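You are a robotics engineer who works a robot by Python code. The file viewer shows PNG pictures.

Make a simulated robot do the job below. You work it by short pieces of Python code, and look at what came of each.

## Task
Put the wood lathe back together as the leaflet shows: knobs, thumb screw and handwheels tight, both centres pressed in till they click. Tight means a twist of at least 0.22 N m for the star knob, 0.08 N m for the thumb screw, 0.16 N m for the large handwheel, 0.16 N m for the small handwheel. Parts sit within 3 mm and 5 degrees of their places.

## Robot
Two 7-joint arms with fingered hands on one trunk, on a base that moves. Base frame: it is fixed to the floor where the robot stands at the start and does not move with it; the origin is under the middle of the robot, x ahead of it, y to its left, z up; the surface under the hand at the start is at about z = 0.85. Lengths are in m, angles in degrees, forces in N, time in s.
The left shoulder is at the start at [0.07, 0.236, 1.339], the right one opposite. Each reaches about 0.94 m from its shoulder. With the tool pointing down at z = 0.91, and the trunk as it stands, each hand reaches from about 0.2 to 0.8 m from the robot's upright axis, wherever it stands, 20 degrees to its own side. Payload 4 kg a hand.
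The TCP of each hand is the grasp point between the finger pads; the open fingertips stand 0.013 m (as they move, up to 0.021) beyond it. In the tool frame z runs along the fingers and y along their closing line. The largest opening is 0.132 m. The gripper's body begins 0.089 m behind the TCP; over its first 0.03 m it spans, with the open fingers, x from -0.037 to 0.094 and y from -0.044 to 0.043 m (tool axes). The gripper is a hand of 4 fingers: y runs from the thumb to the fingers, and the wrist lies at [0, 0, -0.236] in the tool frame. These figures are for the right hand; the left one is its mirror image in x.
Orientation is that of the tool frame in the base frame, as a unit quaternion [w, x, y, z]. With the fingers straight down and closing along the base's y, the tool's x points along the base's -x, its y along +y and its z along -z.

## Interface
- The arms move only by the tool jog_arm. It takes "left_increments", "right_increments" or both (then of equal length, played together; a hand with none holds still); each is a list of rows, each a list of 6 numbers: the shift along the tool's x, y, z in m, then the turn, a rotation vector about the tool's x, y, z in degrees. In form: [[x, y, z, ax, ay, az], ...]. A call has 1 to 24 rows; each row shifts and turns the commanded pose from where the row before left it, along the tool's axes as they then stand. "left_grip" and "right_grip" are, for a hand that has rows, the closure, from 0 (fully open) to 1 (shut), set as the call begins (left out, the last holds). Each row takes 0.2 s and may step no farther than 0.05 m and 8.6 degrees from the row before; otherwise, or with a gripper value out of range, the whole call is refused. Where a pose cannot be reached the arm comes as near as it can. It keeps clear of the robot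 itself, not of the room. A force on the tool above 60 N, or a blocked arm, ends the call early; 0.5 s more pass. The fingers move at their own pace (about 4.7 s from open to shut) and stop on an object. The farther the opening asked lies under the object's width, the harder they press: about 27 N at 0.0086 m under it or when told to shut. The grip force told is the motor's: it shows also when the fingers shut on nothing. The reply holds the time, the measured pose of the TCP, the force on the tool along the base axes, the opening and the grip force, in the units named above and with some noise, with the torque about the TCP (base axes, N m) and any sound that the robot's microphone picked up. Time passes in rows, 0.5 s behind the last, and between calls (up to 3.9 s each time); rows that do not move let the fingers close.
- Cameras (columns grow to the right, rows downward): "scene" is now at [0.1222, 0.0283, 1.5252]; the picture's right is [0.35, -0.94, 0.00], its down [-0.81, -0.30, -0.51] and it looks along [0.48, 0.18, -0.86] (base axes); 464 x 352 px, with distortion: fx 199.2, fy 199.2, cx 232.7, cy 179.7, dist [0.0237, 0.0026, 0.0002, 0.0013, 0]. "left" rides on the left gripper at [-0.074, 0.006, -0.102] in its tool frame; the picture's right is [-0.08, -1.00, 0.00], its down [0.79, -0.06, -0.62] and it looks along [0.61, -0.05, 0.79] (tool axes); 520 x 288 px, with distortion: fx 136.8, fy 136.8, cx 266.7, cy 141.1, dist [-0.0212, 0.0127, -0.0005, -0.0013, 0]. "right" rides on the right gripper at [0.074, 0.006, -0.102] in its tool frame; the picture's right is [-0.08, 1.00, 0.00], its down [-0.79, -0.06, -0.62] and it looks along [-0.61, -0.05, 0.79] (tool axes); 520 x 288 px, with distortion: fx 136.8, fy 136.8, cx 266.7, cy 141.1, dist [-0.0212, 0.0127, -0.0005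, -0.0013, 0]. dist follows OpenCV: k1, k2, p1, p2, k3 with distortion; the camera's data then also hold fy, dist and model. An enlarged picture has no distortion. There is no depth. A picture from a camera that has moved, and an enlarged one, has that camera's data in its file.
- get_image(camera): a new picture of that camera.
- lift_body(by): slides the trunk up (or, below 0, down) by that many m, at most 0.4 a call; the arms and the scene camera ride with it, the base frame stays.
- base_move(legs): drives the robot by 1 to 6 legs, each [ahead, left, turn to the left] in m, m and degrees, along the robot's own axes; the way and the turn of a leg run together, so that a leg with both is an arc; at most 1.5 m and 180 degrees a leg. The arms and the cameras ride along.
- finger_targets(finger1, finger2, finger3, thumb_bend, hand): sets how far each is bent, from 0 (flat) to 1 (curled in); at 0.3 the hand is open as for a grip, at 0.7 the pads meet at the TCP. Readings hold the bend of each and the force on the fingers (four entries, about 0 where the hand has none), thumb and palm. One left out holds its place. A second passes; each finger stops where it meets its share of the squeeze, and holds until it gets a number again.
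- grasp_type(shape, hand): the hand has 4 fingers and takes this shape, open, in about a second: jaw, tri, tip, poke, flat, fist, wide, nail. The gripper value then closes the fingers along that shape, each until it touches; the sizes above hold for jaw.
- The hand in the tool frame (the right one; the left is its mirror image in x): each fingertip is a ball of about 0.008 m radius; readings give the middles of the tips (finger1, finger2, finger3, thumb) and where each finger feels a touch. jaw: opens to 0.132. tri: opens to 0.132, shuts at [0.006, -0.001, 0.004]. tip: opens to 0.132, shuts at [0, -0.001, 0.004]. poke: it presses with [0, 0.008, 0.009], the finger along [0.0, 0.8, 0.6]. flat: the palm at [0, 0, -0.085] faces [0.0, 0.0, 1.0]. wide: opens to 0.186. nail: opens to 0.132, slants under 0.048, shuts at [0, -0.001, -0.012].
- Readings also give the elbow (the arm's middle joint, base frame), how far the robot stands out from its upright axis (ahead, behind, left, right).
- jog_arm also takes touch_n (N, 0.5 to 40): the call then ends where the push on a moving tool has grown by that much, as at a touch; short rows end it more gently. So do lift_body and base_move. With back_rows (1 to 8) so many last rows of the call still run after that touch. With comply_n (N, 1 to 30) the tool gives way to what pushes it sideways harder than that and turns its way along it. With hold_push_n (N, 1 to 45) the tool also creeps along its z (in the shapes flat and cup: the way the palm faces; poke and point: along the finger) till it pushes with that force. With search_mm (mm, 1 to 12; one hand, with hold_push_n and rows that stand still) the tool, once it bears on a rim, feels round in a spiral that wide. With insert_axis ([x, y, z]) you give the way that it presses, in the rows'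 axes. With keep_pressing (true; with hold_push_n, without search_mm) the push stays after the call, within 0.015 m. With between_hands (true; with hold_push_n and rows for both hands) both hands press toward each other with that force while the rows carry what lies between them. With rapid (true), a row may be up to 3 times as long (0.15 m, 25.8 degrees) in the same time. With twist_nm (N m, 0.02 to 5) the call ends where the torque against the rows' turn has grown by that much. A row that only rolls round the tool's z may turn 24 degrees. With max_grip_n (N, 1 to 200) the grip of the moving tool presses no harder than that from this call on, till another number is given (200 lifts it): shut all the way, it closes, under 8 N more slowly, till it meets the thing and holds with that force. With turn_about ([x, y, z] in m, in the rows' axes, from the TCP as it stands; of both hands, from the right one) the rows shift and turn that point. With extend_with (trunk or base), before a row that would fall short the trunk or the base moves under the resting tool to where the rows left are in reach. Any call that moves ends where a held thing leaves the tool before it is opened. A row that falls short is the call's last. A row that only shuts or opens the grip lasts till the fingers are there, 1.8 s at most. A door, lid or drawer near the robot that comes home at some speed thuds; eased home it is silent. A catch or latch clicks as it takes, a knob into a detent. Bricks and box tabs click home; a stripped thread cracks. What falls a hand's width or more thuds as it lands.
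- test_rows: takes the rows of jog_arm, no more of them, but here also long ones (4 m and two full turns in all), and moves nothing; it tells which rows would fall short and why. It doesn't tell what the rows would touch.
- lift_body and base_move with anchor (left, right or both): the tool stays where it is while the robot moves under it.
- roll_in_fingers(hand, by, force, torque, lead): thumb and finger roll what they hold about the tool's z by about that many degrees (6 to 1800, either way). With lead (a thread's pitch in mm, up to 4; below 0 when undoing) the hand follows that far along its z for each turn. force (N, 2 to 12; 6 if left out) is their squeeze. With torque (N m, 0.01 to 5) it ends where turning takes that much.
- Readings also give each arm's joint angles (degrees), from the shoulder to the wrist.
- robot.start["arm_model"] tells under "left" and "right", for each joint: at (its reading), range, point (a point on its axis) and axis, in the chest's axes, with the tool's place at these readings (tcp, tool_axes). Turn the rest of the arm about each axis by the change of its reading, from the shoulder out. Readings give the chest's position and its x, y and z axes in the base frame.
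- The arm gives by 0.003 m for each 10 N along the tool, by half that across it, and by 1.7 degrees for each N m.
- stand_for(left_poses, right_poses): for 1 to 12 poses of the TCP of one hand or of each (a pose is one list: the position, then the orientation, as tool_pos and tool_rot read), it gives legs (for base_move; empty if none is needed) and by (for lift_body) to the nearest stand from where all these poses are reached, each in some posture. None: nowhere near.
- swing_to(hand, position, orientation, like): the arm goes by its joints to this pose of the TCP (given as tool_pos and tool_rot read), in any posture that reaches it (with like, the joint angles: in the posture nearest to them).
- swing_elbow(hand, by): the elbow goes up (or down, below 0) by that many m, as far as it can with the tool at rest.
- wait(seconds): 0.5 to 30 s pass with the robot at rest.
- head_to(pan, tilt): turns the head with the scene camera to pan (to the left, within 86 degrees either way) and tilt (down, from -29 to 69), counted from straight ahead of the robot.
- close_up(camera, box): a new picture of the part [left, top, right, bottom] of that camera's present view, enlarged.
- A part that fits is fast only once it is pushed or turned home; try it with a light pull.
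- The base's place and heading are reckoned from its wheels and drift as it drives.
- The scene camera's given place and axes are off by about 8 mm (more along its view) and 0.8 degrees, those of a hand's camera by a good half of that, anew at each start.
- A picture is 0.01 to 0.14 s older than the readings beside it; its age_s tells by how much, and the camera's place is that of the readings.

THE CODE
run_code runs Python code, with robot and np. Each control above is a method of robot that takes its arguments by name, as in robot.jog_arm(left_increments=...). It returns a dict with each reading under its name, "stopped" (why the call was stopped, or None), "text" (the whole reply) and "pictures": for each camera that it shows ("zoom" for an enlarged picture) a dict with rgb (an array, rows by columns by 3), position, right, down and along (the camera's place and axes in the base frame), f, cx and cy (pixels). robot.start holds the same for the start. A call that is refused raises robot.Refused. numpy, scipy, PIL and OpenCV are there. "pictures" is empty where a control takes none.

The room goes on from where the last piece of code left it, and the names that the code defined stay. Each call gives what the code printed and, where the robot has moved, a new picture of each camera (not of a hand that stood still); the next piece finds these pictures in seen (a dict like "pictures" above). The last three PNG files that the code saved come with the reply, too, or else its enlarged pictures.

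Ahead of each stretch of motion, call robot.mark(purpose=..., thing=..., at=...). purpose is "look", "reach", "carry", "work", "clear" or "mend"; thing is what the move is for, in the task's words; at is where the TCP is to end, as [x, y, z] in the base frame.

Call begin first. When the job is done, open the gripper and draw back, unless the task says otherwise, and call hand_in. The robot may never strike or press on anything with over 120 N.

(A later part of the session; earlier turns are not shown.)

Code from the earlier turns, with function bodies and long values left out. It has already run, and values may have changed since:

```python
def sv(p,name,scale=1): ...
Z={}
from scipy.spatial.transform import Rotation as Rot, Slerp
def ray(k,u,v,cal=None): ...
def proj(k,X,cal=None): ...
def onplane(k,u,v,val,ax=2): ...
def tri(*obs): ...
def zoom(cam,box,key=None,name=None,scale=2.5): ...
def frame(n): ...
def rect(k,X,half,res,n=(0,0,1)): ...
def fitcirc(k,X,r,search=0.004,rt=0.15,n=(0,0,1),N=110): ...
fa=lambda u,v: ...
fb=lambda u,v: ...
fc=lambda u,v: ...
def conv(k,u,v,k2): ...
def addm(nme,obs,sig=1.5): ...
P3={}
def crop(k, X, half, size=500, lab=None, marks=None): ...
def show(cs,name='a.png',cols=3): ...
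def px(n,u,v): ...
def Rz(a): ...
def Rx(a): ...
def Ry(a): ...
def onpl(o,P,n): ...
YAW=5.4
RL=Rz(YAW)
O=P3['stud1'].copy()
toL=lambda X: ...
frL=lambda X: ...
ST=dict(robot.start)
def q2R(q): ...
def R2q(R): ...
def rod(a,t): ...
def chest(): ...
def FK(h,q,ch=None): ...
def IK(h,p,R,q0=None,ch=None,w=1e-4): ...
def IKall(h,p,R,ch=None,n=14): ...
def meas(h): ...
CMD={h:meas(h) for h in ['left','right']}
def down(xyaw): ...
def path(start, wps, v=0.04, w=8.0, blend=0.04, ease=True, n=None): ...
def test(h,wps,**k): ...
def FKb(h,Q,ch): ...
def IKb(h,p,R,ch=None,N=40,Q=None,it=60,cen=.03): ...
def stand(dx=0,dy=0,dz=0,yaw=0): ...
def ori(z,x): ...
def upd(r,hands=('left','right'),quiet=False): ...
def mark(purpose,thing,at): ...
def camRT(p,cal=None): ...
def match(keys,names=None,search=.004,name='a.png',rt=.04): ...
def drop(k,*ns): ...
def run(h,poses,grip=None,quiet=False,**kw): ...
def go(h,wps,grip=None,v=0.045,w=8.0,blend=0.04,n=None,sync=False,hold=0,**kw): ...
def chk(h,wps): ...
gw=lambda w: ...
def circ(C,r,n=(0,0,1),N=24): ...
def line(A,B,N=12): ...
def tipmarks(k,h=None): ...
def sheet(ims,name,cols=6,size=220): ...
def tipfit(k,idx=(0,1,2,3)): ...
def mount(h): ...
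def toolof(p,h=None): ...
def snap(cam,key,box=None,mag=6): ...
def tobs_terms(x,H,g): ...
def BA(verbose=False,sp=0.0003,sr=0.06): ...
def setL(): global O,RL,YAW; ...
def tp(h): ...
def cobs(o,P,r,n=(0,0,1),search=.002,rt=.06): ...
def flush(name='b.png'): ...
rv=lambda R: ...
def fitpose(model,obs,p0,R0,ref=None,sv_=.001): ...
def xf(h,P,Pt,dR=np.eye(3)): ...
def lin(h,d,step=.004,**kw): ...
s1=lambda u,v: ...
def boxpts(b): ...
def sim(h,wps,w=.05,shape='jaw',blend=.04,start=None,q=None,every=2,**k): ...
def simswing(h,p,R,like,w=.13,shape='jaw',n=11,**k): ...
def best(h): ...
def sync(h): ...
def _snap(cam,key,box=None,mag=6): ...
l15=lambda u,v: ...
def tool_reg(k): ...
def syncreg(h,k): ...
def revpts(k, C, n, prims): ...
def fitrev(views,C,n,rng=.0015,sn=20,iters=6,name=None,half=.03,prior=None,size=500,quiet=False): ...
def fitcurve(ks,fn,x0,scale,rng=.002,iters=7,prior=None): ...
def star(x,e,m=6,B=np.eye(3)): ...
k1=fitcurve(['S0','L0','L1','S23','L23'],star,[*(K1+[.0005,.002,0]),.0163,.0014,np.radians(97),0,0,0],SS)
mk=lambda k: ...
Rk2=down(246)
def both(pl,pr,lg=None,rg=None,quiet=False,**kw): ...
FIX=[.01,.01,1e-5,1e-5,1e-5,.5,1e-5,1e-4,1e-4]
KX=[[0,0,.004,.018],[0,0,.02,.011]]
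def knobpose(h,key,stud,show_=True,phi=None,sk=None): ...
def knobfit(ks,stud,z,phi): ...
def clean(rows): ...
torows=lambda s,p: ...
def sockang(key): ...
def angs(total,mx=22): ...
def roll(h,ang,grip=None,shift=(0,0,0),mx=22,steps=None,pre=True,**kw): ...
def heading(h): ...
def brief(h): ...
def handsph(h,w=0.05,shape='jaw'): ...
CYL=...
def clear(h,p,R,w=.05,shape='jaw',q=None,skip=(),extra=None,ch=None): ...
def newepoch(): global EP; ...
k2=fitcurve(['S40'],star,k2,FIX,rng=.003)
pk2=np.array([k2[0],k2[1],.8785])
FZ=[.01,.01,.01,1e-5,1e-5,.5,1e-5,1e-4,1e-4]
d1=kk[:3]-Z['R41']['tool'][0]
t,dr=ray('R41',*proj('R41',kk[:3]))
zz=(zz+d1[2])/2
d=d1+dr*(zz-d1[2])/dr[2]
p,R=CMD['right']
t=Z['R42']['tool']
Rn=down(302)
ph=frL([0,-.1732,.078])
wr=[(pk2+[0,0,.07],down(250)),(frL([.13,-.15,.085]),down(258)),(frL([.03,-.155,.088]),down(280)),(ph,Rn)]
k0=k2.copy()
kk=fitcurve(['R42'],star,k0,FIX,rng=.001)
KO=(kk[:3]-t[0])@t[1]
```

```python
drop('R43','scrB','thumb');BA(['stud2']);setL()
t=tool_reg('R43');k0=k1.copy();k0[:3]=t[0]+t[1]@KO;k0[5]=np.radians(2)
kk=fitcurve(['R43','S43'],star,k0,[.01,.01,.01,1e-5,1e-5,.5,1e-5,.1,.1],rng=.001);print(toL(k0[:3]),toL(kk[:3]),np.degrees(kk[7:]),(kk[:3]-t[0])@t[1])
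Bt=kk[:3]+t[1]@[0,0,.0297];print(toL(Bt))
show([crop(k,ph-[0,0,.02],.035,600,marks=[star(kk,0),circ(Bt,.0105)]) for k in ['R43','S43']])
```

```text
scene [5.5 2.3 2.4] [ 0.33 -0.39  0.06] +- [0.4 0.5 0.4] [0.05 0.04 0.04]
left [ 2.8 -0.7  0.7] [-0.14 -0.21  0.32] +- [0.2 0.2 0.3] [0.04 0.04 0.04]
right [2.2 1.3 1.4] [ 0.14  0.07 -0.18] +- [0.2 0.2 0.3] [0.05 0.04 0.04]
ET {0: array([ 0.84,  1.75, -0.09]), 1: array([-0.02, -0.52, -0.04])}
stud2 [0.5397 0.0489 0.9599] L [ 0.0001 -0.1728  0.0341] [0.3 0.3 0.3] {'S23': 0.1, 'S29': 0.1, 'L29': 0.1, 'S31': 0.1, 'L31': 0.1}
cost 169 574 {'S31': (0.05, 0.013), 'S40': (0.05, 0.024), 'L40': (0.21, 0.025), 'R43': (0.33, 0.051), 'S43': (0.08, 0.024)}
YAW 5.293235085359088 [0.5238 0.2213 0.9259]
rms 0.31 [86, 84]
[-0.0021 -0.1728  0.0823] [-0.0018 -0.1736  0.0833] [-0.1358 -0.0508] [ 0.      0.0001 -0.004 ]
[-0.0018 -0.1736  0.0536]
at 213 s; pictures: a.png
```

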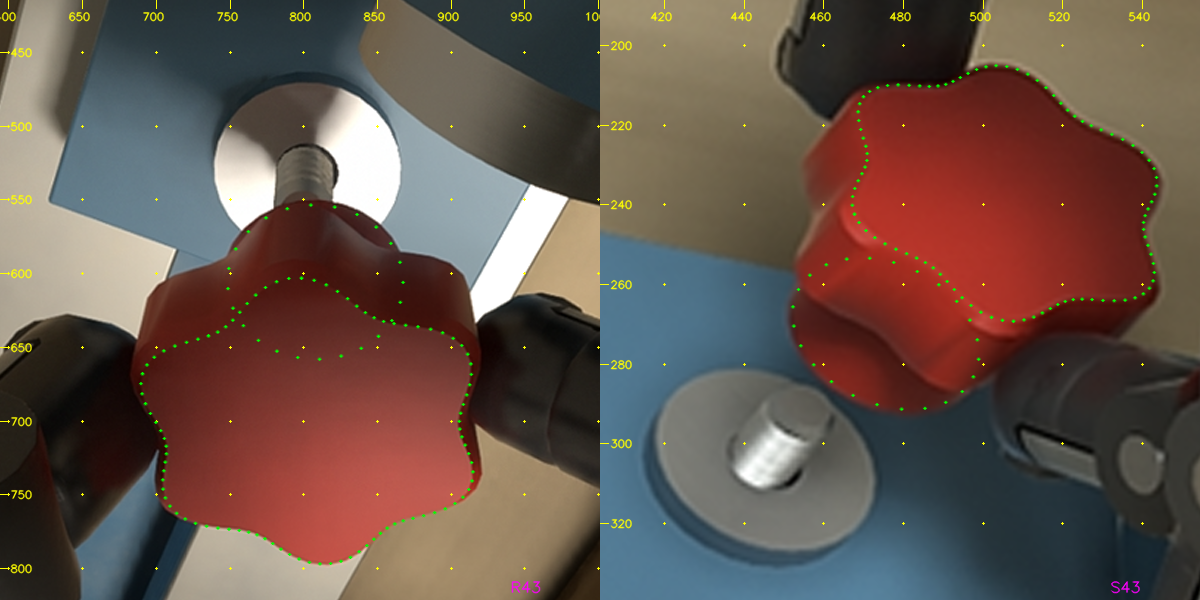

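```python
p1,R1=xf('right',Bt,P3['stud2']+[0,0,.009])
r=run('right',[(p1-[0,0,z],R1) for z in (0,.004,.007,.0085,.010,.0115,.013,.0145,.016,.0175,.019)],touch_n=3)
if toL(meas('right')[0])[2]<.057:
    mark('work','star knob',frL([0,-.173,.05]))
    r=roll('right',72,twist_nm=.1,mx=16,quiet=True);brief('right')
snap('scene','S44',[305,150,385,205]);snap('right','R44',[220,90,320,180]);kk=knobfit(['R44'],P3['stud2'],.0562,2-72+60);show([crop('S44',frL([0,-.173,.04]),.05,600,marks=[star(kk,0)]),crop('R44',frL([0,-.173,.045]),.04,600,marks=[star(kk,0)])])
```

```text
t 216.3 stopped: stopped in row 11 (right hand): the force on the tool changed by as much as was asked; the commanded pose now lies on the row's line, as far along as the tool got {'right_touch': [None, [0.0004, 0.0178, 0.0049], None, [-0.0008, -0.0184, 0.0026]], "right joints allow a turn about the tool's z of": [220.0, -130.0], 'stopped in row 11 (right hand)': "the force on the tool changed by as much as was asked; the commanded pose now lies on the row's line, as far along as the tool got"}
  right pos [0.5391 0.0498 0.9783] L [-0.0006 -0.1722  0.0524] err mm [-2.3  0.5  4.1] deg [ 0.1  0.1 -0.2] F [-0.2, -0.5, 0.1] M [-0.01, 0.04, -0.03] w 0.0311 g 12.1 [0.0, 11.2, 0.0, 0.1, 11.0, 0.0] q [ 116   28 -122  108  -66   16  -46]
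  hd -129.8 L [-0.0004 -0.1725  0.0523] F [-2.   1.   1.1] Mz -0.03 w 0.0309 [0.0, 11.7, 0.0, 0.0, 10.0, 0.1] j7 23.9 | None [] [None, [0.0, 0.0182, 0.0046], None, [-0.0008, -0.0179, 0.0028]]
rms 0.45 [53]
knob top [-0.0001 -0.1728  0.059 ] -8.5
at 218 s; pictures: scene, right, a.png
```

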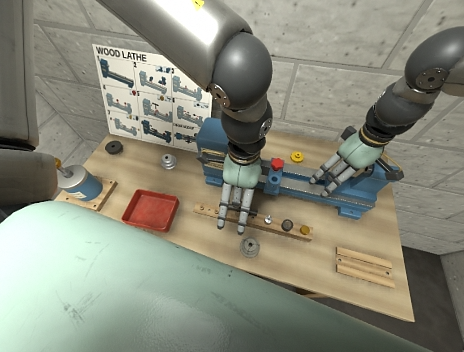

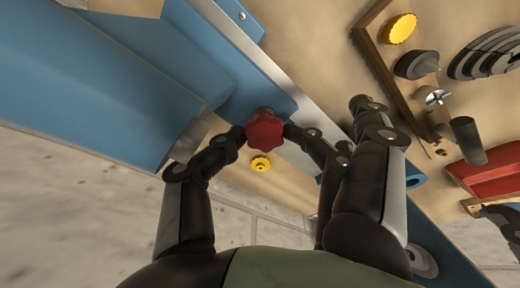

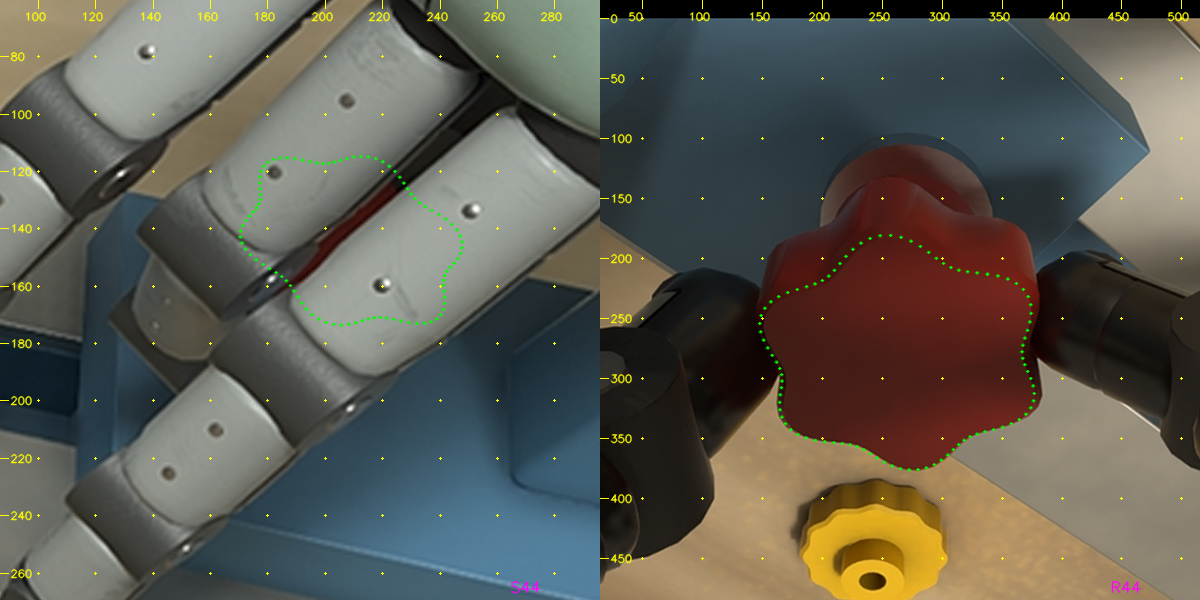

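```python
ph_=-10
for i in range(2):
    r=roll('right',-72,grip=gw(.042),quiet=True,max_grip_n=7);brief('right')
    if r['stopped']: break
    snap('scene','S45',[305,150,385,205]);kk=knobfit(['S45'],P3['stud2'],.056,ph_);ph_-=72
    r=roll('right',72,grip=gw(.02),twist_nm=.1,quiet=True,shift=[0,0,-.0003]);brief('right')
    if r['stopped']: break
show([crop('S45',frL([0,-.173,.04]),.05,600,marks=[star(kk,0)])])
for hd in (255,265,275,285):
    R=down(hd);res=[]
    for a in range(0,360,30):
        ball=P3['stud2']+[.0115*np.cos(np.radians(a)),.0115*np.sin(np.radians(a)),0];ball[2]=O[2]+.0513+.006
        res.append(clear('right',ball-R@[0,-.031,.004],R,.042,'tip',skip=['tsbase','bed'])[0][1][0])
    print(hd,res)
```

```text
hd -57.9 L [-0.0004 -0.1724  0.0523] F [-0.2  0.3  1. ] Mz 0.0 w 0.0418 [0.0, 0.0, 0.0, 0.0, 0.0, 0.0] j7 -46.2 | None [] None
rms 0.32 [76]
knob top [ 0.0001 -0.1729  0.0565] -7.5
  hd -129.8 L [ 0.0001 -0.1734  0.0525] F [ 2.3 -0.   0.3] Mz -0.03 w 0.0309 [0.1, 6.5, 0.1, 0.1, 6.2, 0.1] j7 24.0 | None [] [None, [0.0007, 0.0173, 0.0045], None, [0.0012, -0.0173, 0.0027]]
  hd -58.0 L [ 0.     -0.1726  0.0523] F [ 0.1 -0.2 -0.5] Mz -0.01 w 0.0413 [0.0, 0.1, 0.0, 0.0, 0.1, 0.0] j7 -46.1 | None [] None
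rms 0.31 [77]
knob top [ 0.0001 -0.1729  0.0562] -80.2
  hd -129.7 L [ 0.0004 -0.1726  0.0503] F [ 1.   0.3 -0.5] Mz -0.04 w 0.03 [0.1, 6.6, 0.0, 0.0, 5.8, 0.0] j7 24.0 | None [] [None, [0.0008, 0.0185, 0.0045], None, [-0.0009, -0.0167, 0.0034]]
255 [28, 33, 36, 36, 34, 30, 25, 19, 15, 14, 17, 22]
265 [31, 36, 39, 40, 38, 34, 28, 23, 18, 17, 20, 25]
275 [33, 33, 35, 37, 40, 38, 32, 26, 22, 20, 22, 27]
285 [29, 29, 30, 32, 34, 36, 35, 29, 24, 23, 24, 29]
at 228 s; pictures: scene, a.png
```

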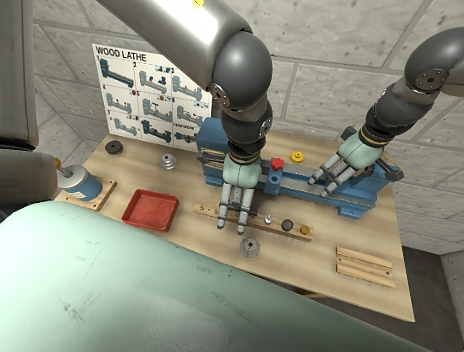

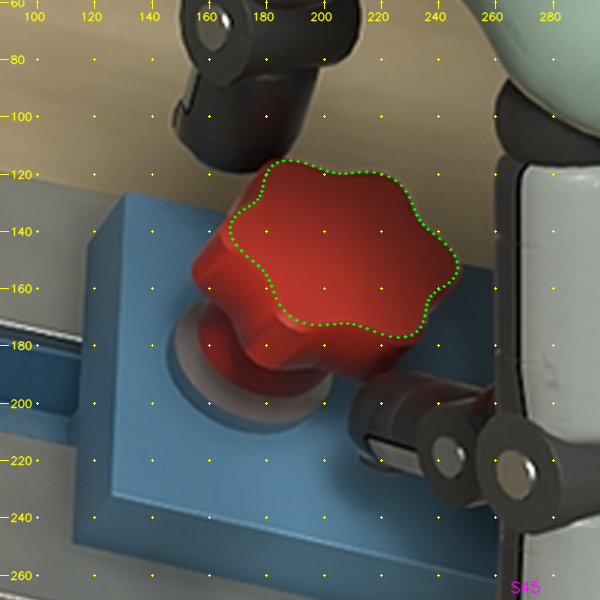

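```python
run('right',[CMD['right']],grip=gw(.042),quiet=True);sync('right')
Rt2=down(280);TB=np.array([0,-.048,.004]);rad=.0115;C2=P3['stud2'].copy();C2[2]=O[2]+.056
a0=np.radians(180+YAW);ball=C2+[rad*np.cos(a0),rad*np.sin(a0),.009+.004]
p0=CMD['right'][0]
r=go('right',[(p0+[0,0,.024],down(255)),(ball-Rt2@TB+[0,0,.003],Rt2)],grip=gw(.075),v=.015,blend=.01);print(ST['right_fingertips'])
p,R=best('right');b=p+R@np.array(ST['right_fingertips'][3]);print(b-ball)
p,R=CMD['right'];p1=p+(ball-b)
r=run('right',[(p1-[0,0,.0015*i],R) for i in range(7)],touch_n=2.5);print(ST['right_fingertips'])
snap('scene','S46',[305,150,385,205]);snap('right','R46',[170,70,320,180]);show([crop('S46',frL([0,-.173,.05]),.05,600),crop('R46',frL([0,-.173,.05]),.04,600)])
```

```text
t 231.4 stopped: None {"right joints allow a turn about the tool's z of": [190.0, -160.0]}
  right pos [0.4802 0.0401 1.0022] L [-0.0601 -0.1764  0.0763] err mm [-0.8  0.6  0.3] deg [-0.2 -0.  -0.2] F [-0.4, 0.1, 0.1] M [0.02, -0.02, -0.01] w 0.0744 g 0.1 [0.0, 0.1, 0.0, 0.1, 0.1, 0.0] q [ 118   35 -116  121  -71   14  -17]
[[0.0235, 0.1001, -0.0085], [0.0002, 0.0451, 0.0062], [-0.0234, 0.1029, -0.012], [-0.0005, -0.0471, 0.0036]]
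[-0.0017  0.0009  0.0038]
t 233.0 stopped: stopped in row 6 (right hand): the force on the tool changed by as much as was asked; the commanded pose now lies on the row's line, as far along as the tool got {"right joints allow a turn about the tool's z of": [190.0, -160.0], 'stopped in row 6 (right hand)': "the force on the tool changed by as much as was asked; the commanded pose now lies on the row's line, as far along as the tool got"}
  right pos [0.4812 0.0393 0.9948] L [-0.0592 -0.1773  0.0689] err mm [-1.5  0.6  5.7] deg [-0.2  0.1 -0.3] F [0.2, 0.6, 0.3] M [0.01, -0.02, 0.01] w 0.0749 g 0.1 [0.0, 0.0, 0.0, 0.0, 0.0, 0.0] q [ 117   35 -116  121  -71   13  -17]
[[0.0235, 0.1001, -0.0085], [0.0002, 0.0451, 0.0062], [-0.0234, 0.1029, -0.012], [-0.0005, -0.0471, 0.0036]]
at 233 s; pictures: scene, right, a.png
```

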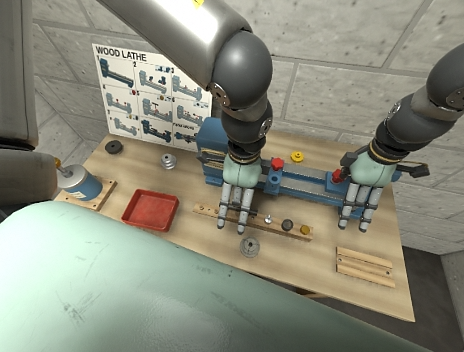

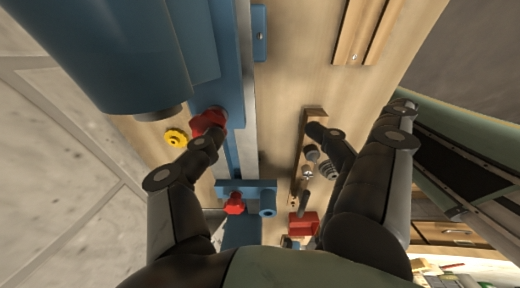

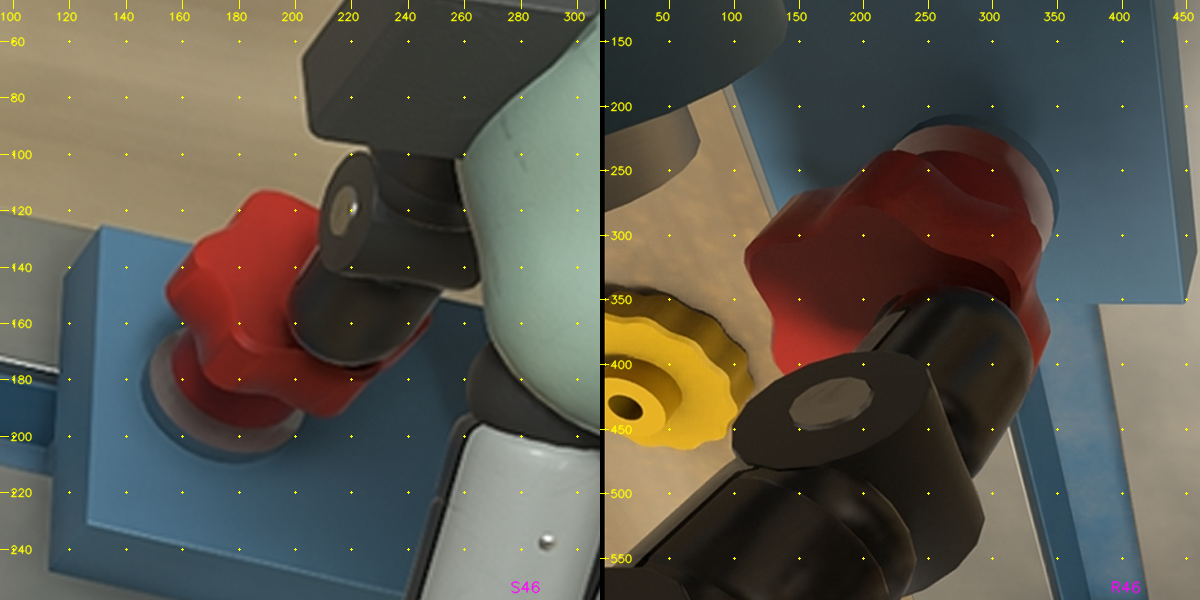

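```python
def orbit(h,cen_off,axis,deg,step=22.5,push=4,**kw):
    # cen_off: vector from the orbit's centre to the present contact; axis: right-handed turning axis
    p,R=CMD[h];n=int(np.ceil(deg/step));ps=[(p-cen_off+Rot.from_rotvec(np.array(axis,float)*np.radians(deg*(i+1)/n)).apply(cen_off),R) for i in range(n)]
    r=run(h,[(p,R)]*kw.pop('wait',0)+ps,hold_push_n=push,**kw);return r,Rot.from_rotvec(np.array(axis,float)*np.radians(deg)).apply(cen_off)
ka=knobfit(['S46','R46'],P3['stud2'],.056,-152)
sync('right');p,R=CMD['right'];off=p+R@[0,-.0471,.004]-P3['stud2'];off[2]=0;print(off)
r,off=orbit('right',off,[0,0,-1],450,wait=2)
snap('scene','S47',[305,150,385,205]);snap('right','R47',[170,70,320,180]);kb=knobfit(['S47','R47'],P3['stud2'],.0545,np.degrees(ka[5])-450)
show([crop('S47',frL([0,-.173,.05]),.05,600,marks=[star(kb,0)]),crop('R47',frL([0,-.173,.05]),.04,600,marks=[star(kb,0)])])
p,R=best('right');print(off,p+R@ST['right_fingertips'][3]-P3['stud2'])
```

```text
rms 0.4 [51, 26]
knob top [-0.0001 -0.1728  0.0562] -151.4
[-0.0117 -0.0016  0.    ]
t 237.9 stopped: None {'right_touch': [None, None, None, [0.0053, -0.0493, 0.0135]], "right joints allow a turn about the tool's z of": [190.0, -160.0]}
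  right pos [0.4994 0.0602 0.9924] L [-0.0391 -0.1581  0.0665] err mm [ 7.7  7.5 -2. ] deg [ 0.6 -1.6  0.8] F [13.6, 13.5, 5.5] M [0.23, -0.49, 0.65] w 0.0716 g 0.0 [0.1, 0.1, 0.1, 0.1, 20.3, 0.1] q [ 115   33 -115  118  -70   12  -18]
rms 0.36 [25, 13]
knob top [ 0.0001 -0.1731  0.0539] -602.8
[-0.0016  0.0117  0.    ] [-0.0048  0.0148  0.027 ]
at 239 s; pictures: scene, right, a.png
```

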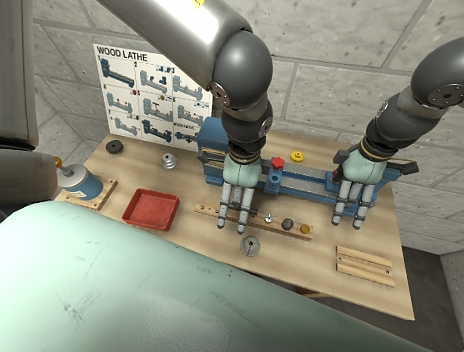

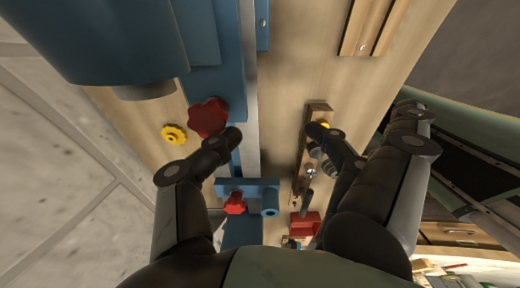

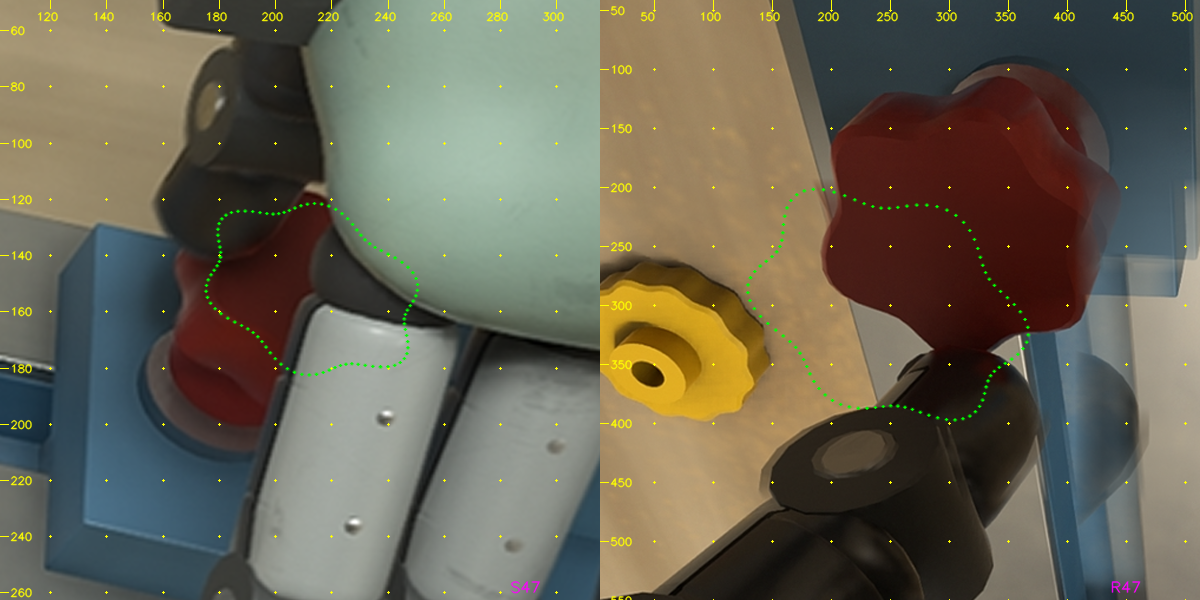

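```python
print(r['text'][:700]);print(toL(tp('right')[0]),toL(CMD['right'][0]))
mark('mend','star knob',meas('right')[0]+[0,0,.006])
p,R=CMD['right'];pm=meas('right')[0]
r=run('right',[(p+[.006,.006,0],R),(p+[.007,.007,.003],R),(p+[.007,.007,.008],R)])
snap('scene','S47',[305,150,385,205]);snap('right','R47',[170,70,320,180])
show([crop('S47',frL([0,-.173,.05]),.05,600),crop('R47',frL([0,-.173,.05]),.04,600,marks=[star(ka,0)])])
```

```text
time_s: 237.9
left_tool_pos: [0.3818, 0.2875, 1.0081]
left_tool_rot: [-0.001, 0.737, -0.676, 0.002]
left_wrist_force: [0.7, -0.7, -0.7]
left_moment: [0.0, -0.01, 0.02]
left_width: 0.0448
left_grip_force: 0.1
left_shape: tip
left_bend: [0.01, 0.56, 0.01, 0.56]
left_finger forces: [0.0, 0.0, 0.0, 0.1, 0.0, 0.0]
left_fingertips: [[-0.0235, 0.1015, -0.012], [0.0002, 0.0302, 0.005], [0.023, 0.1024, -0.0121], [0.0003, -0.0317, 0.0025]]
left_joint angles: [125.6, 22.4, -115.5, 136.6, -59.4, 14.7, 26.0]
left_elbow: [0.3769, 0.5396, 1.4524]
right_tool_pos: [0.4994, 0.0602, 0.9924]
right_tool_rot: [-0.011, 0.769, -0.64, 0.008]
right_wrist_force: [13.6, 13.5, 5.5]
right_moment: [0.23, -0.49, 0.65]
righ
[-0.042 -0.164  0.065] [-0.0475 -0.1649  0.0685]
t 241.9 stopped: None {"right joints allow a turn about the tool's z of": [190.0, -160.0]}
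  right pos [0.4988 0.0601 0.9956] L [-0.0397 -0.1582  0.0697] err mm [ 0.1  0.4 -6.8] deg [ 0.2 -0.1 -0. ] F [-0.2, 0.1, -0.3] M [-0.03, 0.0, -0.01] w 0.0746 g 0.1 [0.0, 0.1, 0.0, 0.1, 0.0, 0.0] q [ 115   31 -114  116  -71   14  -18]
at 242 s; pictures: scene, right, a.png
```

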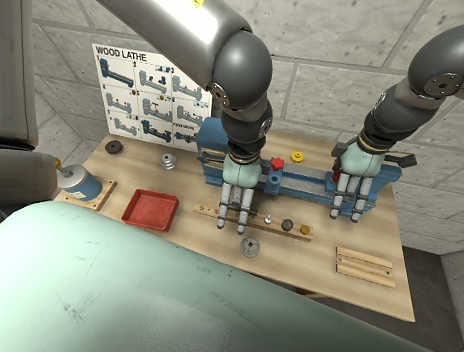

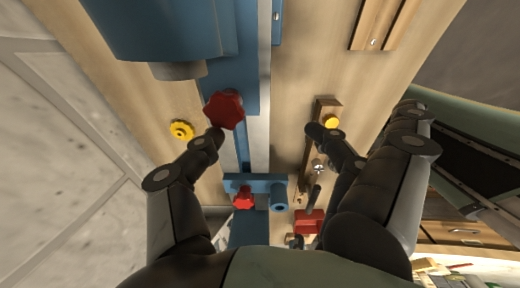

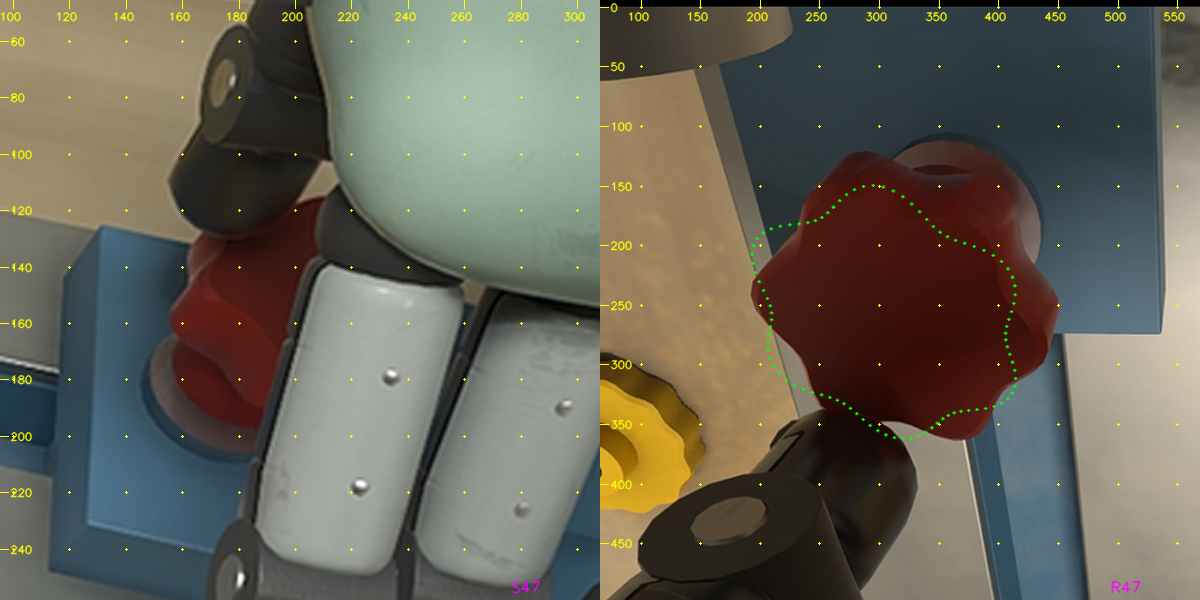

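```python
sync('right');c2=P3['stud2'].copy();c2[2]=O[2]+.0525
r=go('right',[(CMD['right'][0]+[0,0,.008],None),(c2+[0,0,.025],down(300)),(c2+[0,0,.018],down(303))],v=.012,blend=.006,grip=gw(.044),quiet=True)
sync('right');r=go('right',[(c2,down(303))],n=3)
snap('scene','S48',[260,130,405,260]);match(['S48'],['live','thumb','scrB','yhub'],search=.002,name='b.png');BA()
kk=knobfit(['S48'],P3['stud2'],.055,-151-30)
show([crop('S48',frL([0,-.173,.04]),.05,600,marks=[star(kk,0)]),crop('S43',frL([0,-.173,.04]),.05,600)])
```

```text
t 245.1 stopped: None {"right joints allow a turn about the tool's z of": [220.0, -130.0]}
  right pos [0.5404 0.0493 0.979 ] L [ 0.0007 -0.1728  0.0531] err mm [0.7 0.4 0.6] deg [-0.3 -0.3  0.3] F [0.2, -0.3, -0.6] M [0.01, -0.02, -0.01] w 0.0441 g 0.0 [0.1, 0.0, 0.0, 0.1, 0.1, 0.0] q [ 114   29 -119  108  -68   15  -48]
scene [5.5 2.3 2.4] [ 0.33 -0.39  0.06] +- [0.4 0.5 0.4] [0.05 0.04 0.03]
left [ 2.8 -0.7  0.7] [-0.14 -0.21  0.32] +- [0.2 0.2 0.3] [0.04 0.04 0.04]
right [2.2 1.3 1.4] [ 0.14  0.07 -0.18] +- [0.2 0.2 0.3] [0.05 0.04 0.04]
ET {0: array([ 0.87,  1.78, -0.09]), 1: array([ 0.01, -0.49, -0.04])}
cost 169 582 {'S40': (0.06, 0.021), 'L40': (0.22, 0.027), 'R43': (0.33, 0.05), 'S43': (0.07, 0.02), 'S48': (0.06, 0.02)}
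rms 0.32 [82]
knob top [ 0.     -0.173   0.0563] -186.3
at 245 s; pictures: scene, right, b.png, a.png
```

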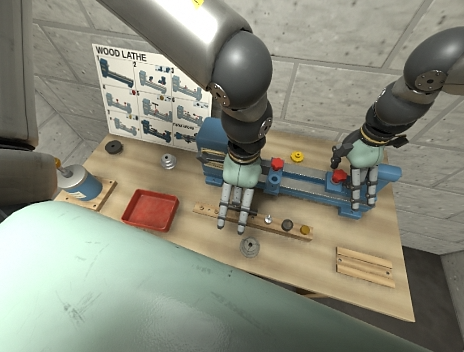

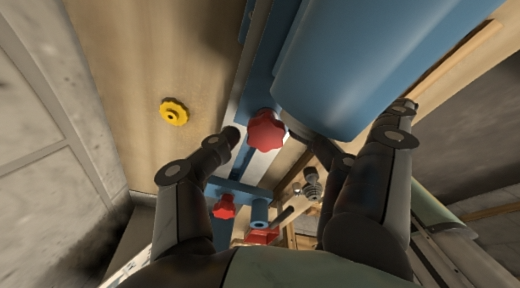

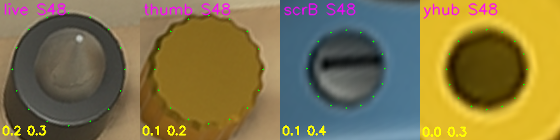

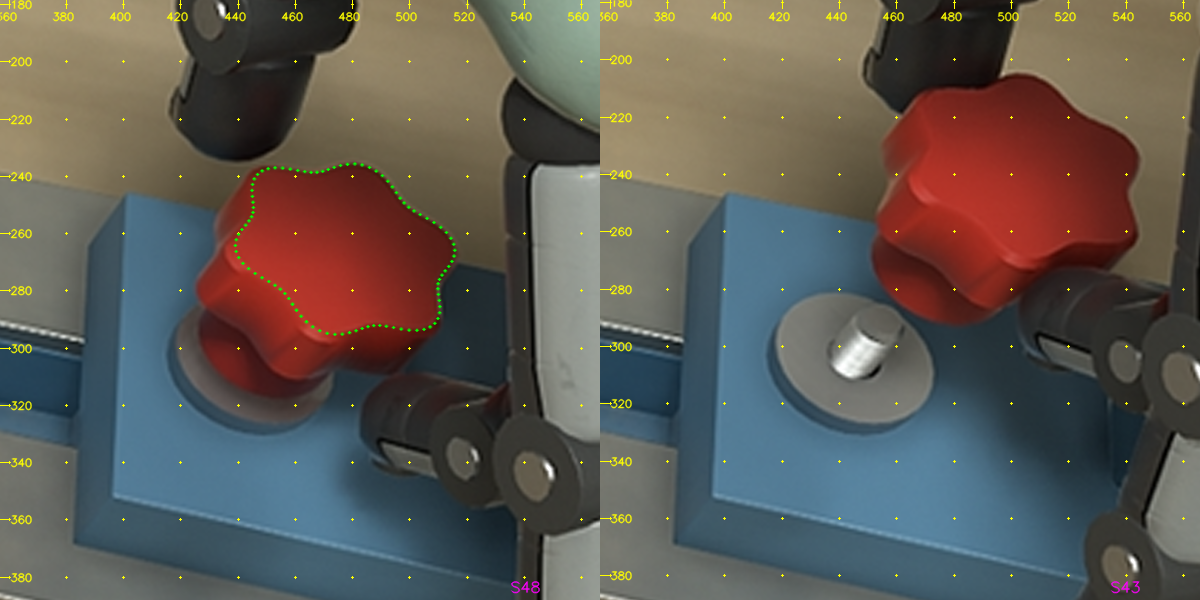

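```python
mark('work','star knob',frL([0,-.173,.049]));ph_=-186.3
def strokes2(n):
    global ph_,kk
    for i in range(n):
        r=roll('right',76,grip=gw(.02),twist_nm=.1,quiet=True,max_grip_n=8);brief('right')
        if r['stopped'] or np.linalg.norm(ST['right_wrist_force'])>7: return
        r=roll('right',-76,grip=gw(.040),quiet=True,shift=[0,0,-.00022])
        if r['stopped']: brief('right');return
        ph_-=76;snap('scene','S45',[305,150,378,205]);kk=knobfit(['S45'],P3['stud2'],kk[2]-O[2]-.00026,ph_);ph_=np.degrees(kk[5])
strokes2(6)
show([crop('S45',frL([0,-.173,.04]),.05,500,marks=[star(kk,0)])])
```

```text
hd -133.1 L [-0.001  -0.1727  0.0513] F [ 2.   3.2 -0.6] Mz -0.05 w 0.0304 [0.0, 9.3, 0.0, 0.0, 6.2, 0.1] j7 27.5 | None [] [None, [-0.0008, 0.0181, 0.0054], None, [0.0008, -0.0164, 0.003]]
rms 0.31 [77]
knob top [ 0.0002 -0.1728  0.0559] -262.9
  hd -133.1 L [-0.0006 -0.1736  0.0514] F [2.7 0.7 0.3] Mz -0.01 w 0.0306 [0.0, 7.3, 0.0, 0.0, 6.5, 0.0] j7 27.6 | None [] [None, [0.0012, 0.0181, 0.0057], None, [-0.001, -0.0166, 0.0025]]
rms 0.33 [75]
knob top [ 0.0002 -0.1728  0.0556] -337.1
  hd -133.1 L [ 0.0001 -0.1728  0.0525] F [2.7 1.4 0.7] Mz -0.06 w 0.0295 [0.0, 8.3, 0.0, 0.0, 7.6, 0.0] j7 27.5 | None [] [None, [-0.0011, 0.0183, 0.0062], None, [0.001, -0.0165, 0.0029]]
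rms 0.34 [73]
knob top [ 0.0001 -0.1728  0.0557] -411.7
  hd -133.3 L [ 0.0001 -0.1726  0.0536] F [ 2.9  1.1 -0.8] Mz -0.05 w 0.0302 [0.0, 7.2, 0.1, 0.0, 6.7, 0.0] j7 27.7 | None [] [None, [0.0011, 0.0166, 0.0054], None, [-0.0011, -0.0169, 0.0032]]
rms 0.31 [75]
knob top [ 0.0001 -0.1729  0.0552] -486.3
  hd -133.1 L [-0.0001 -0.1739  0.0524] F [ 2.1  1.6 -0.7] Mz -0.07 w 0.0302 [0.0, 7.9, 0.0, 0.0, 6.4, 0.1] j7 27.7 | None [] [None, [-0.0006, 0.018, 0.0049], None, [0.0013, -0.0171, 0.003]]
rms 0.27 [79]
knob top [ 0.0001 -0.1728  0.0549] -563.1
  hd -133.0 L [-0.0001 -0.1738  0.0519] F [ 2.7  1.  -0.2] Mz -0.02 w 0.0299 [0.0, 7.8, 0.0, 0.1, 7.6, 0.0] j7 27.5 | None [] [None, [0.0004, 0.0177, 0.0053], None, [-0.0009, -0.0169, 0.003]]
rms 0.35 [72]
knob top [ 0.0002 -0.1727  0.0547] -637.5
at 274 s; pictures: scene, right, a.png
```

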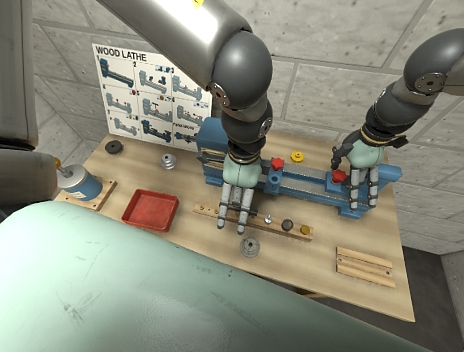

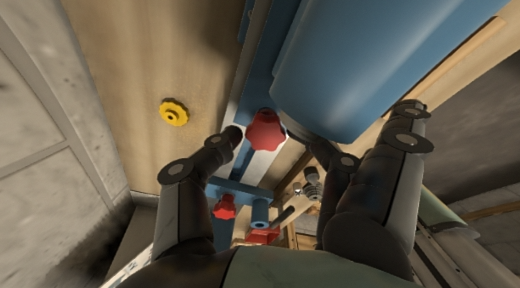

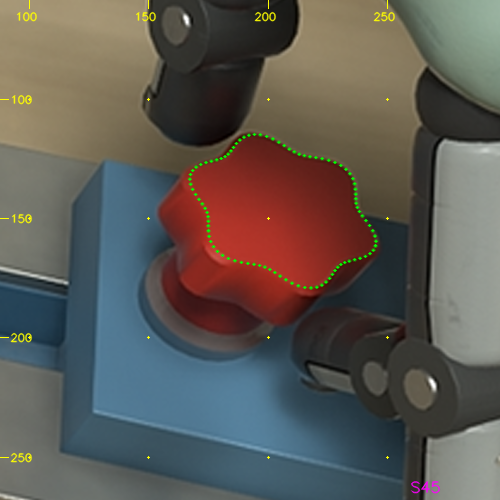

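```python
strokes2(15)
snap('scene','S49',[305,150,378,205]);snap('right','R49',[220,90,320,180])
show([crop('S49',frL([0,-.173,.04]),.05,500),crop('R49',frL([0,-.173,.045]),.04,500)])
```

```text
hd -133.0 L [-0.0007 -0.1734  0.0498] F [ 3.6  1.3 -0.2] Mz -0.04 w 0.0298 [0.0, 8.2, 0.0, 0.0, 6.9, 0.0] j7 27.4 | None [] [None, [0.0007, 0.0184, 0.0043], None, [0.0015, -0.017, 0.0027]]
rms 0.38 [74]
knob top [ 0.0002 -0.1728  0.0546] -712.0
  hd -133.2 L [ 0.0006 -0.1732  0.0514] F [3.6 1.8 0.4] Mz -0.07 w 0.0308 [0.1, 7.1, 0.0, 0.0, 6.1, 0.0] j7 27.5 | None [] [None, [0.0007, 0.0193, 0.0057], None, [-0.001, -0.0167, 0.0027]]
rms 0.35 [82]
knob top [ 0.0001 -0.1729  0.0542] -786.6
  hd -133.1 L [-0.0004 -0.1737  0.0506] F [ 3.   0.1 -1.6] Mz -0.02 w 0.0307 [0.0, 8.2, 0.0, 0.1, 7.1, 0.0] j7 27.4 | None [] [None, [0.0003, 0.018, 0.0056], None, [0.0012, -0.0157, 0.0033]]
rms 0.32 [82]
knob top [ 0.0002 -0.1728  0.0539] -863.1
  hd -133.1 L [ 0.     -0.1734  0.0509] F [ 2.8  2.4 -0.2] Mz -0.06 w 0.0307 [0.1, 7.3, 0.0, 0.0, 6.1, 0.0] j7 27.5 | None [] [None, [0.0008, 0.019, 0.0045], None, [-0.0014, -0.0171, 0.0031]]
rms 0.35 [79]
knob top [ 0.0002 -0.1727  0.0536] -937.4
  hd -133.1 L [-0.0006 -0.1724  0.0502] F [ 3.7  0.7 -0.1] Mz -0.07 w 0.0313 [0.1, 7.8, 0.1, 0.0, 6.1, 0.0] j7 27.6 | None [] [None, [-0.0001, 0.0183, 0.0057], None, [0.0006, -0.0168, 0.0023]]
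rms 0.35 [76]
knob top [ 0.0001 -0.1728  0.0536] -1012.2
  hd -133.3 L [-0.0008 -0.1727  0.052 ] F [ 3.7  1.5 -0.8] Mz -0.06 w 0.0307 [0.1, 7.1, 0.0, 0.1, 6.5, 0.1] j7 27.4 | None [] [None, [0.0012, 0.0184, 0.0049], None, [-0.001, -0.0171, 0.0028]]
rms 0.28 [74]
knob top [ 0.0001 -0.1729  0.0532] -1087.2
  hd -133.0 L [ 0.0001 -0.175   0.051 ] F [2.4 0.9 0.5] Mz -0.04 w 0.0306 [0.1, 7.6, 0.1, 0.1, 6.8, 0.1] j7 27.5 | None [] [None, [0.0005, 0.0187, 0.0048], None, [0.0007, -0.0172, 0.0034]]
rms 0.33 [76]
knob top [ 0.0001 -0.1728  0.0528] -1163.6
  hd -133.1 L [-0.0005 -0.1736  0.05  ] F [4.6 2.3 0.4] Mz -0.06 w 0.031 [0.0, 7.6, 0.1, 0.0, 6.1, 0.1] j7 27.1 | None [] [None, [0.0011, 0.0188, 0.0054], None, [-0.0012, -0.0169, 0.0031]]
rms 0.36 [74]
knob top [ 0.0002 -0.1727  0.0526] -1237.8
  hd -133.1 L [-0.0008 -0.1728  0.0504] F [ 2.3  0.1 -0.4] Mz -0.05 w 0.0298 [0.0, 8.3, 0.0, 0.0, 7.5, 0.0] j7 27.6 | None [] [None, [-0.0001, 0.0173, 0.0058], None, [0.0008, -0.016, 0.0028]]
rms 0.36 [72]
knob top [ 0.0001 -0.1728  0.0524] -1313.0
  hd -133.2 L [ 0.0005 -0.1729  0.0505] F [ 3.1  1.6 -0.3] Mz -0.01 w 0.0301 [0.0, 7.8, 0.0, 0.1, 6.2, 0.1] j7 27.5 | None [] [None, [0.0013, 0.0188, 0.0068], None, [-0.0006, -0.0166, 0.0026]]
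rms 0.37 [81]
knob top [ 0.0001 -0.1729  0.0521] -1387.8
  hd -133.3 L [ 0.     -0.1732  0.0497] F [3.2 1.2 0.3] Mz -0.05 w 0.0309 [0.0, 8.1, 0.0, 0.1, 6.4, 0.0] j7 27.5 | None [] [None, [0.0, 0.0179, 0.0056], None, [0.0003, -0.0158, 0.0033]]
rms 0.29 [79]
knob top [ 0.0001 -0.1729  0.0519] -1463.9
  hd -132.7 L [-0.0009 -0.1734  0.0491] F [3.7 1.8 0.7] Mz -0.06 w 0.0313 [0.0, 7.0, 0.0, 0.0, 5.7, 0.1] j7 26.9 | None [] [None, [0.001, 0.0183, 0.0044], None, [-0.0014, -0.0162, 0.0033]]
rms 0.39 [78]
knob top [ 0.0002 -0.1728  0.0516] -1535.9
  hd -86.7 L [ 0.0006 -0.1744  0.0497] F [ 1.1 -0.4  0.3] Mz -0.03 w 0.031 [0.1, 7.1, 0.0, 0.0, 6.9, 0.0] j7 -18.3 | stopped in row 4 (right hand): the torque grew by the amount asked; the commanded pose is now the measured one [] [None, [-0.0008, 0.0175, 0.0049], None, [0.0007, -0.0174, 0.0033]]
at 334 s; pictures: scene, right, a.png
```

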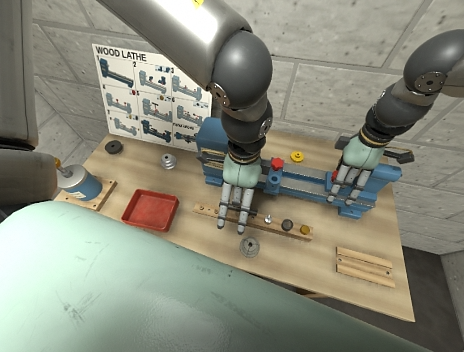

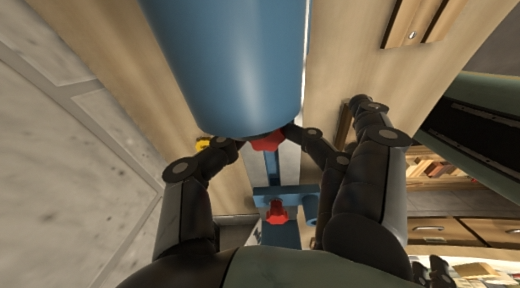

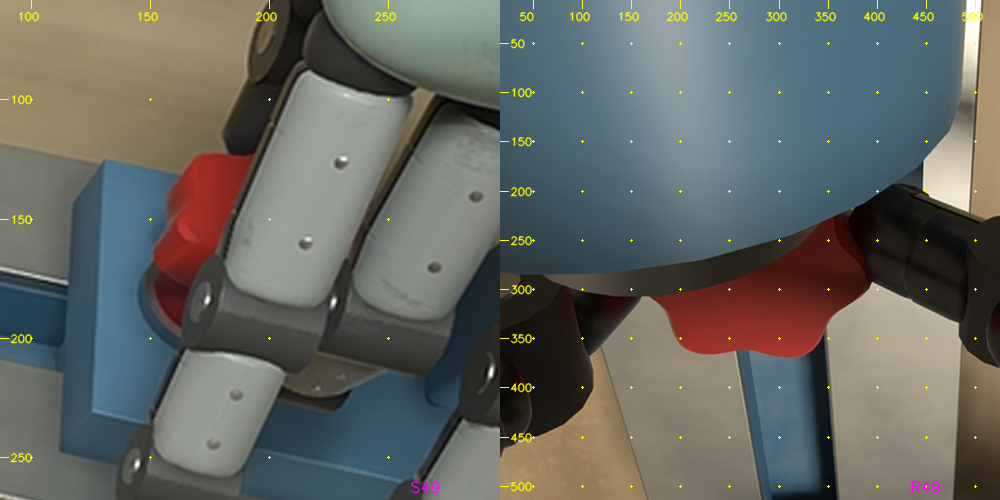

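```python
def Mz(h): return float(np.array(ST[h+'_moment'])@meas(h)[1][:,2])
r=roll('right',0,grip=gw(.015),steps=np.arange(2,19,2),twist_nm=.33,max_grip_n=22,quiet=True);brief('right')
snap('right','R50',[220,90,320,180]);show([crop(k,frL([0,-.173,.045]),.04,500) for k in ['R49','R50']])
```

```text
hd -101.9 L [-0.0002 -0.1737  0.0499] F [ 2.6 -0.   0.5] Mz -0.26 w 0.0304 [0.0, 22.4, 0.1, 0.0, 20.6, 0.1] j7 -3.8 | stopped in row 10 (right hand): the torque grew by the amount asked; the commanded pose is now the measured one [] [None, [-0.0009, 0.0179, 0.0047], None, [0.0, -0.0167, 0.0028]]
at 339 s; pictures: scene, right, a.png
```

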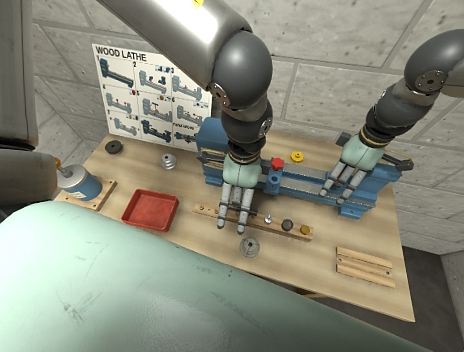

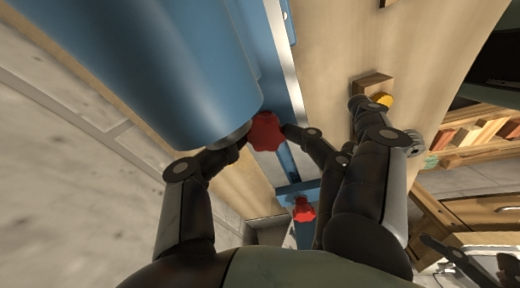

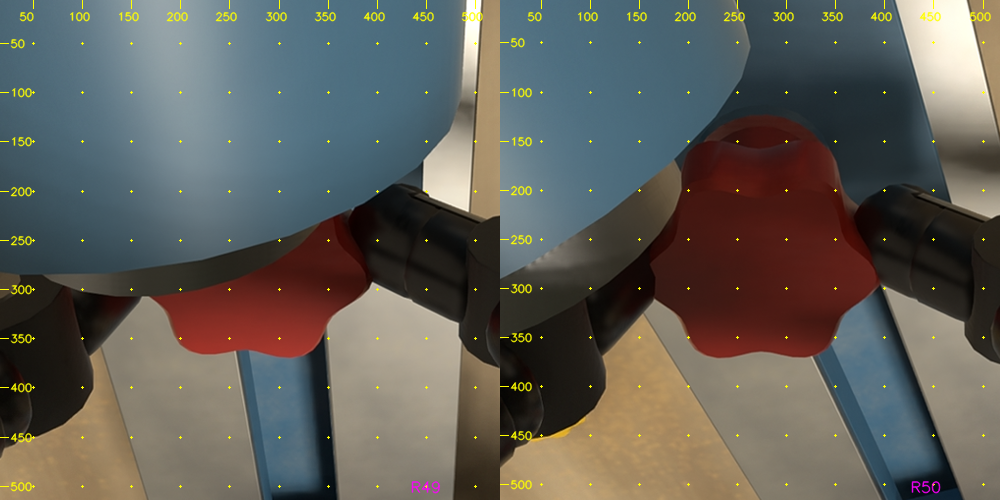

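```python
r=roll('right',0,steps=[1.5,3,3,3],quiet=True);brief('right');print({k:v for k,v in r.items() if 'mean' in k})
CYL['knobB']=(2,[0,-.173],.018,.02,.0515)
BP=[('l',-.05,.05,.007),('c',.055,.007),('c',-.055,.007)]
Cb,nb=fitrev({k:BP for k in ['L40','S31','L12','R1','L0','R0']},(P3['barL']+P3['barR'])/2,RL[:,1],name='a.png',half=.07)
```

```text
hd -104.6 L [-0.0004 -0.174   0.05  ] F [ 1.2 -1.7  0.4] Mz -0.34 w 0.0304 [0.1, 22.7, 0.1, 0.0, 19.0, 0.0] j7 -1.2 | None [] [None, [-0.0007, 0.0181, 0.0057], None, [-0.0014, -0.0167, 0.0027]]
{'left_mean force': [0.1, 0.1, 0.44], 'right_mean force': [-0.49, -1.85, -0.17]}
fitrev L [-0.1515  0.0798  0.0015] nL [0.002 1.    0.015] rms 0.44 [59, 93, 71, 73, 79, 50]
at 340 s; pictures: scene, a.png
```

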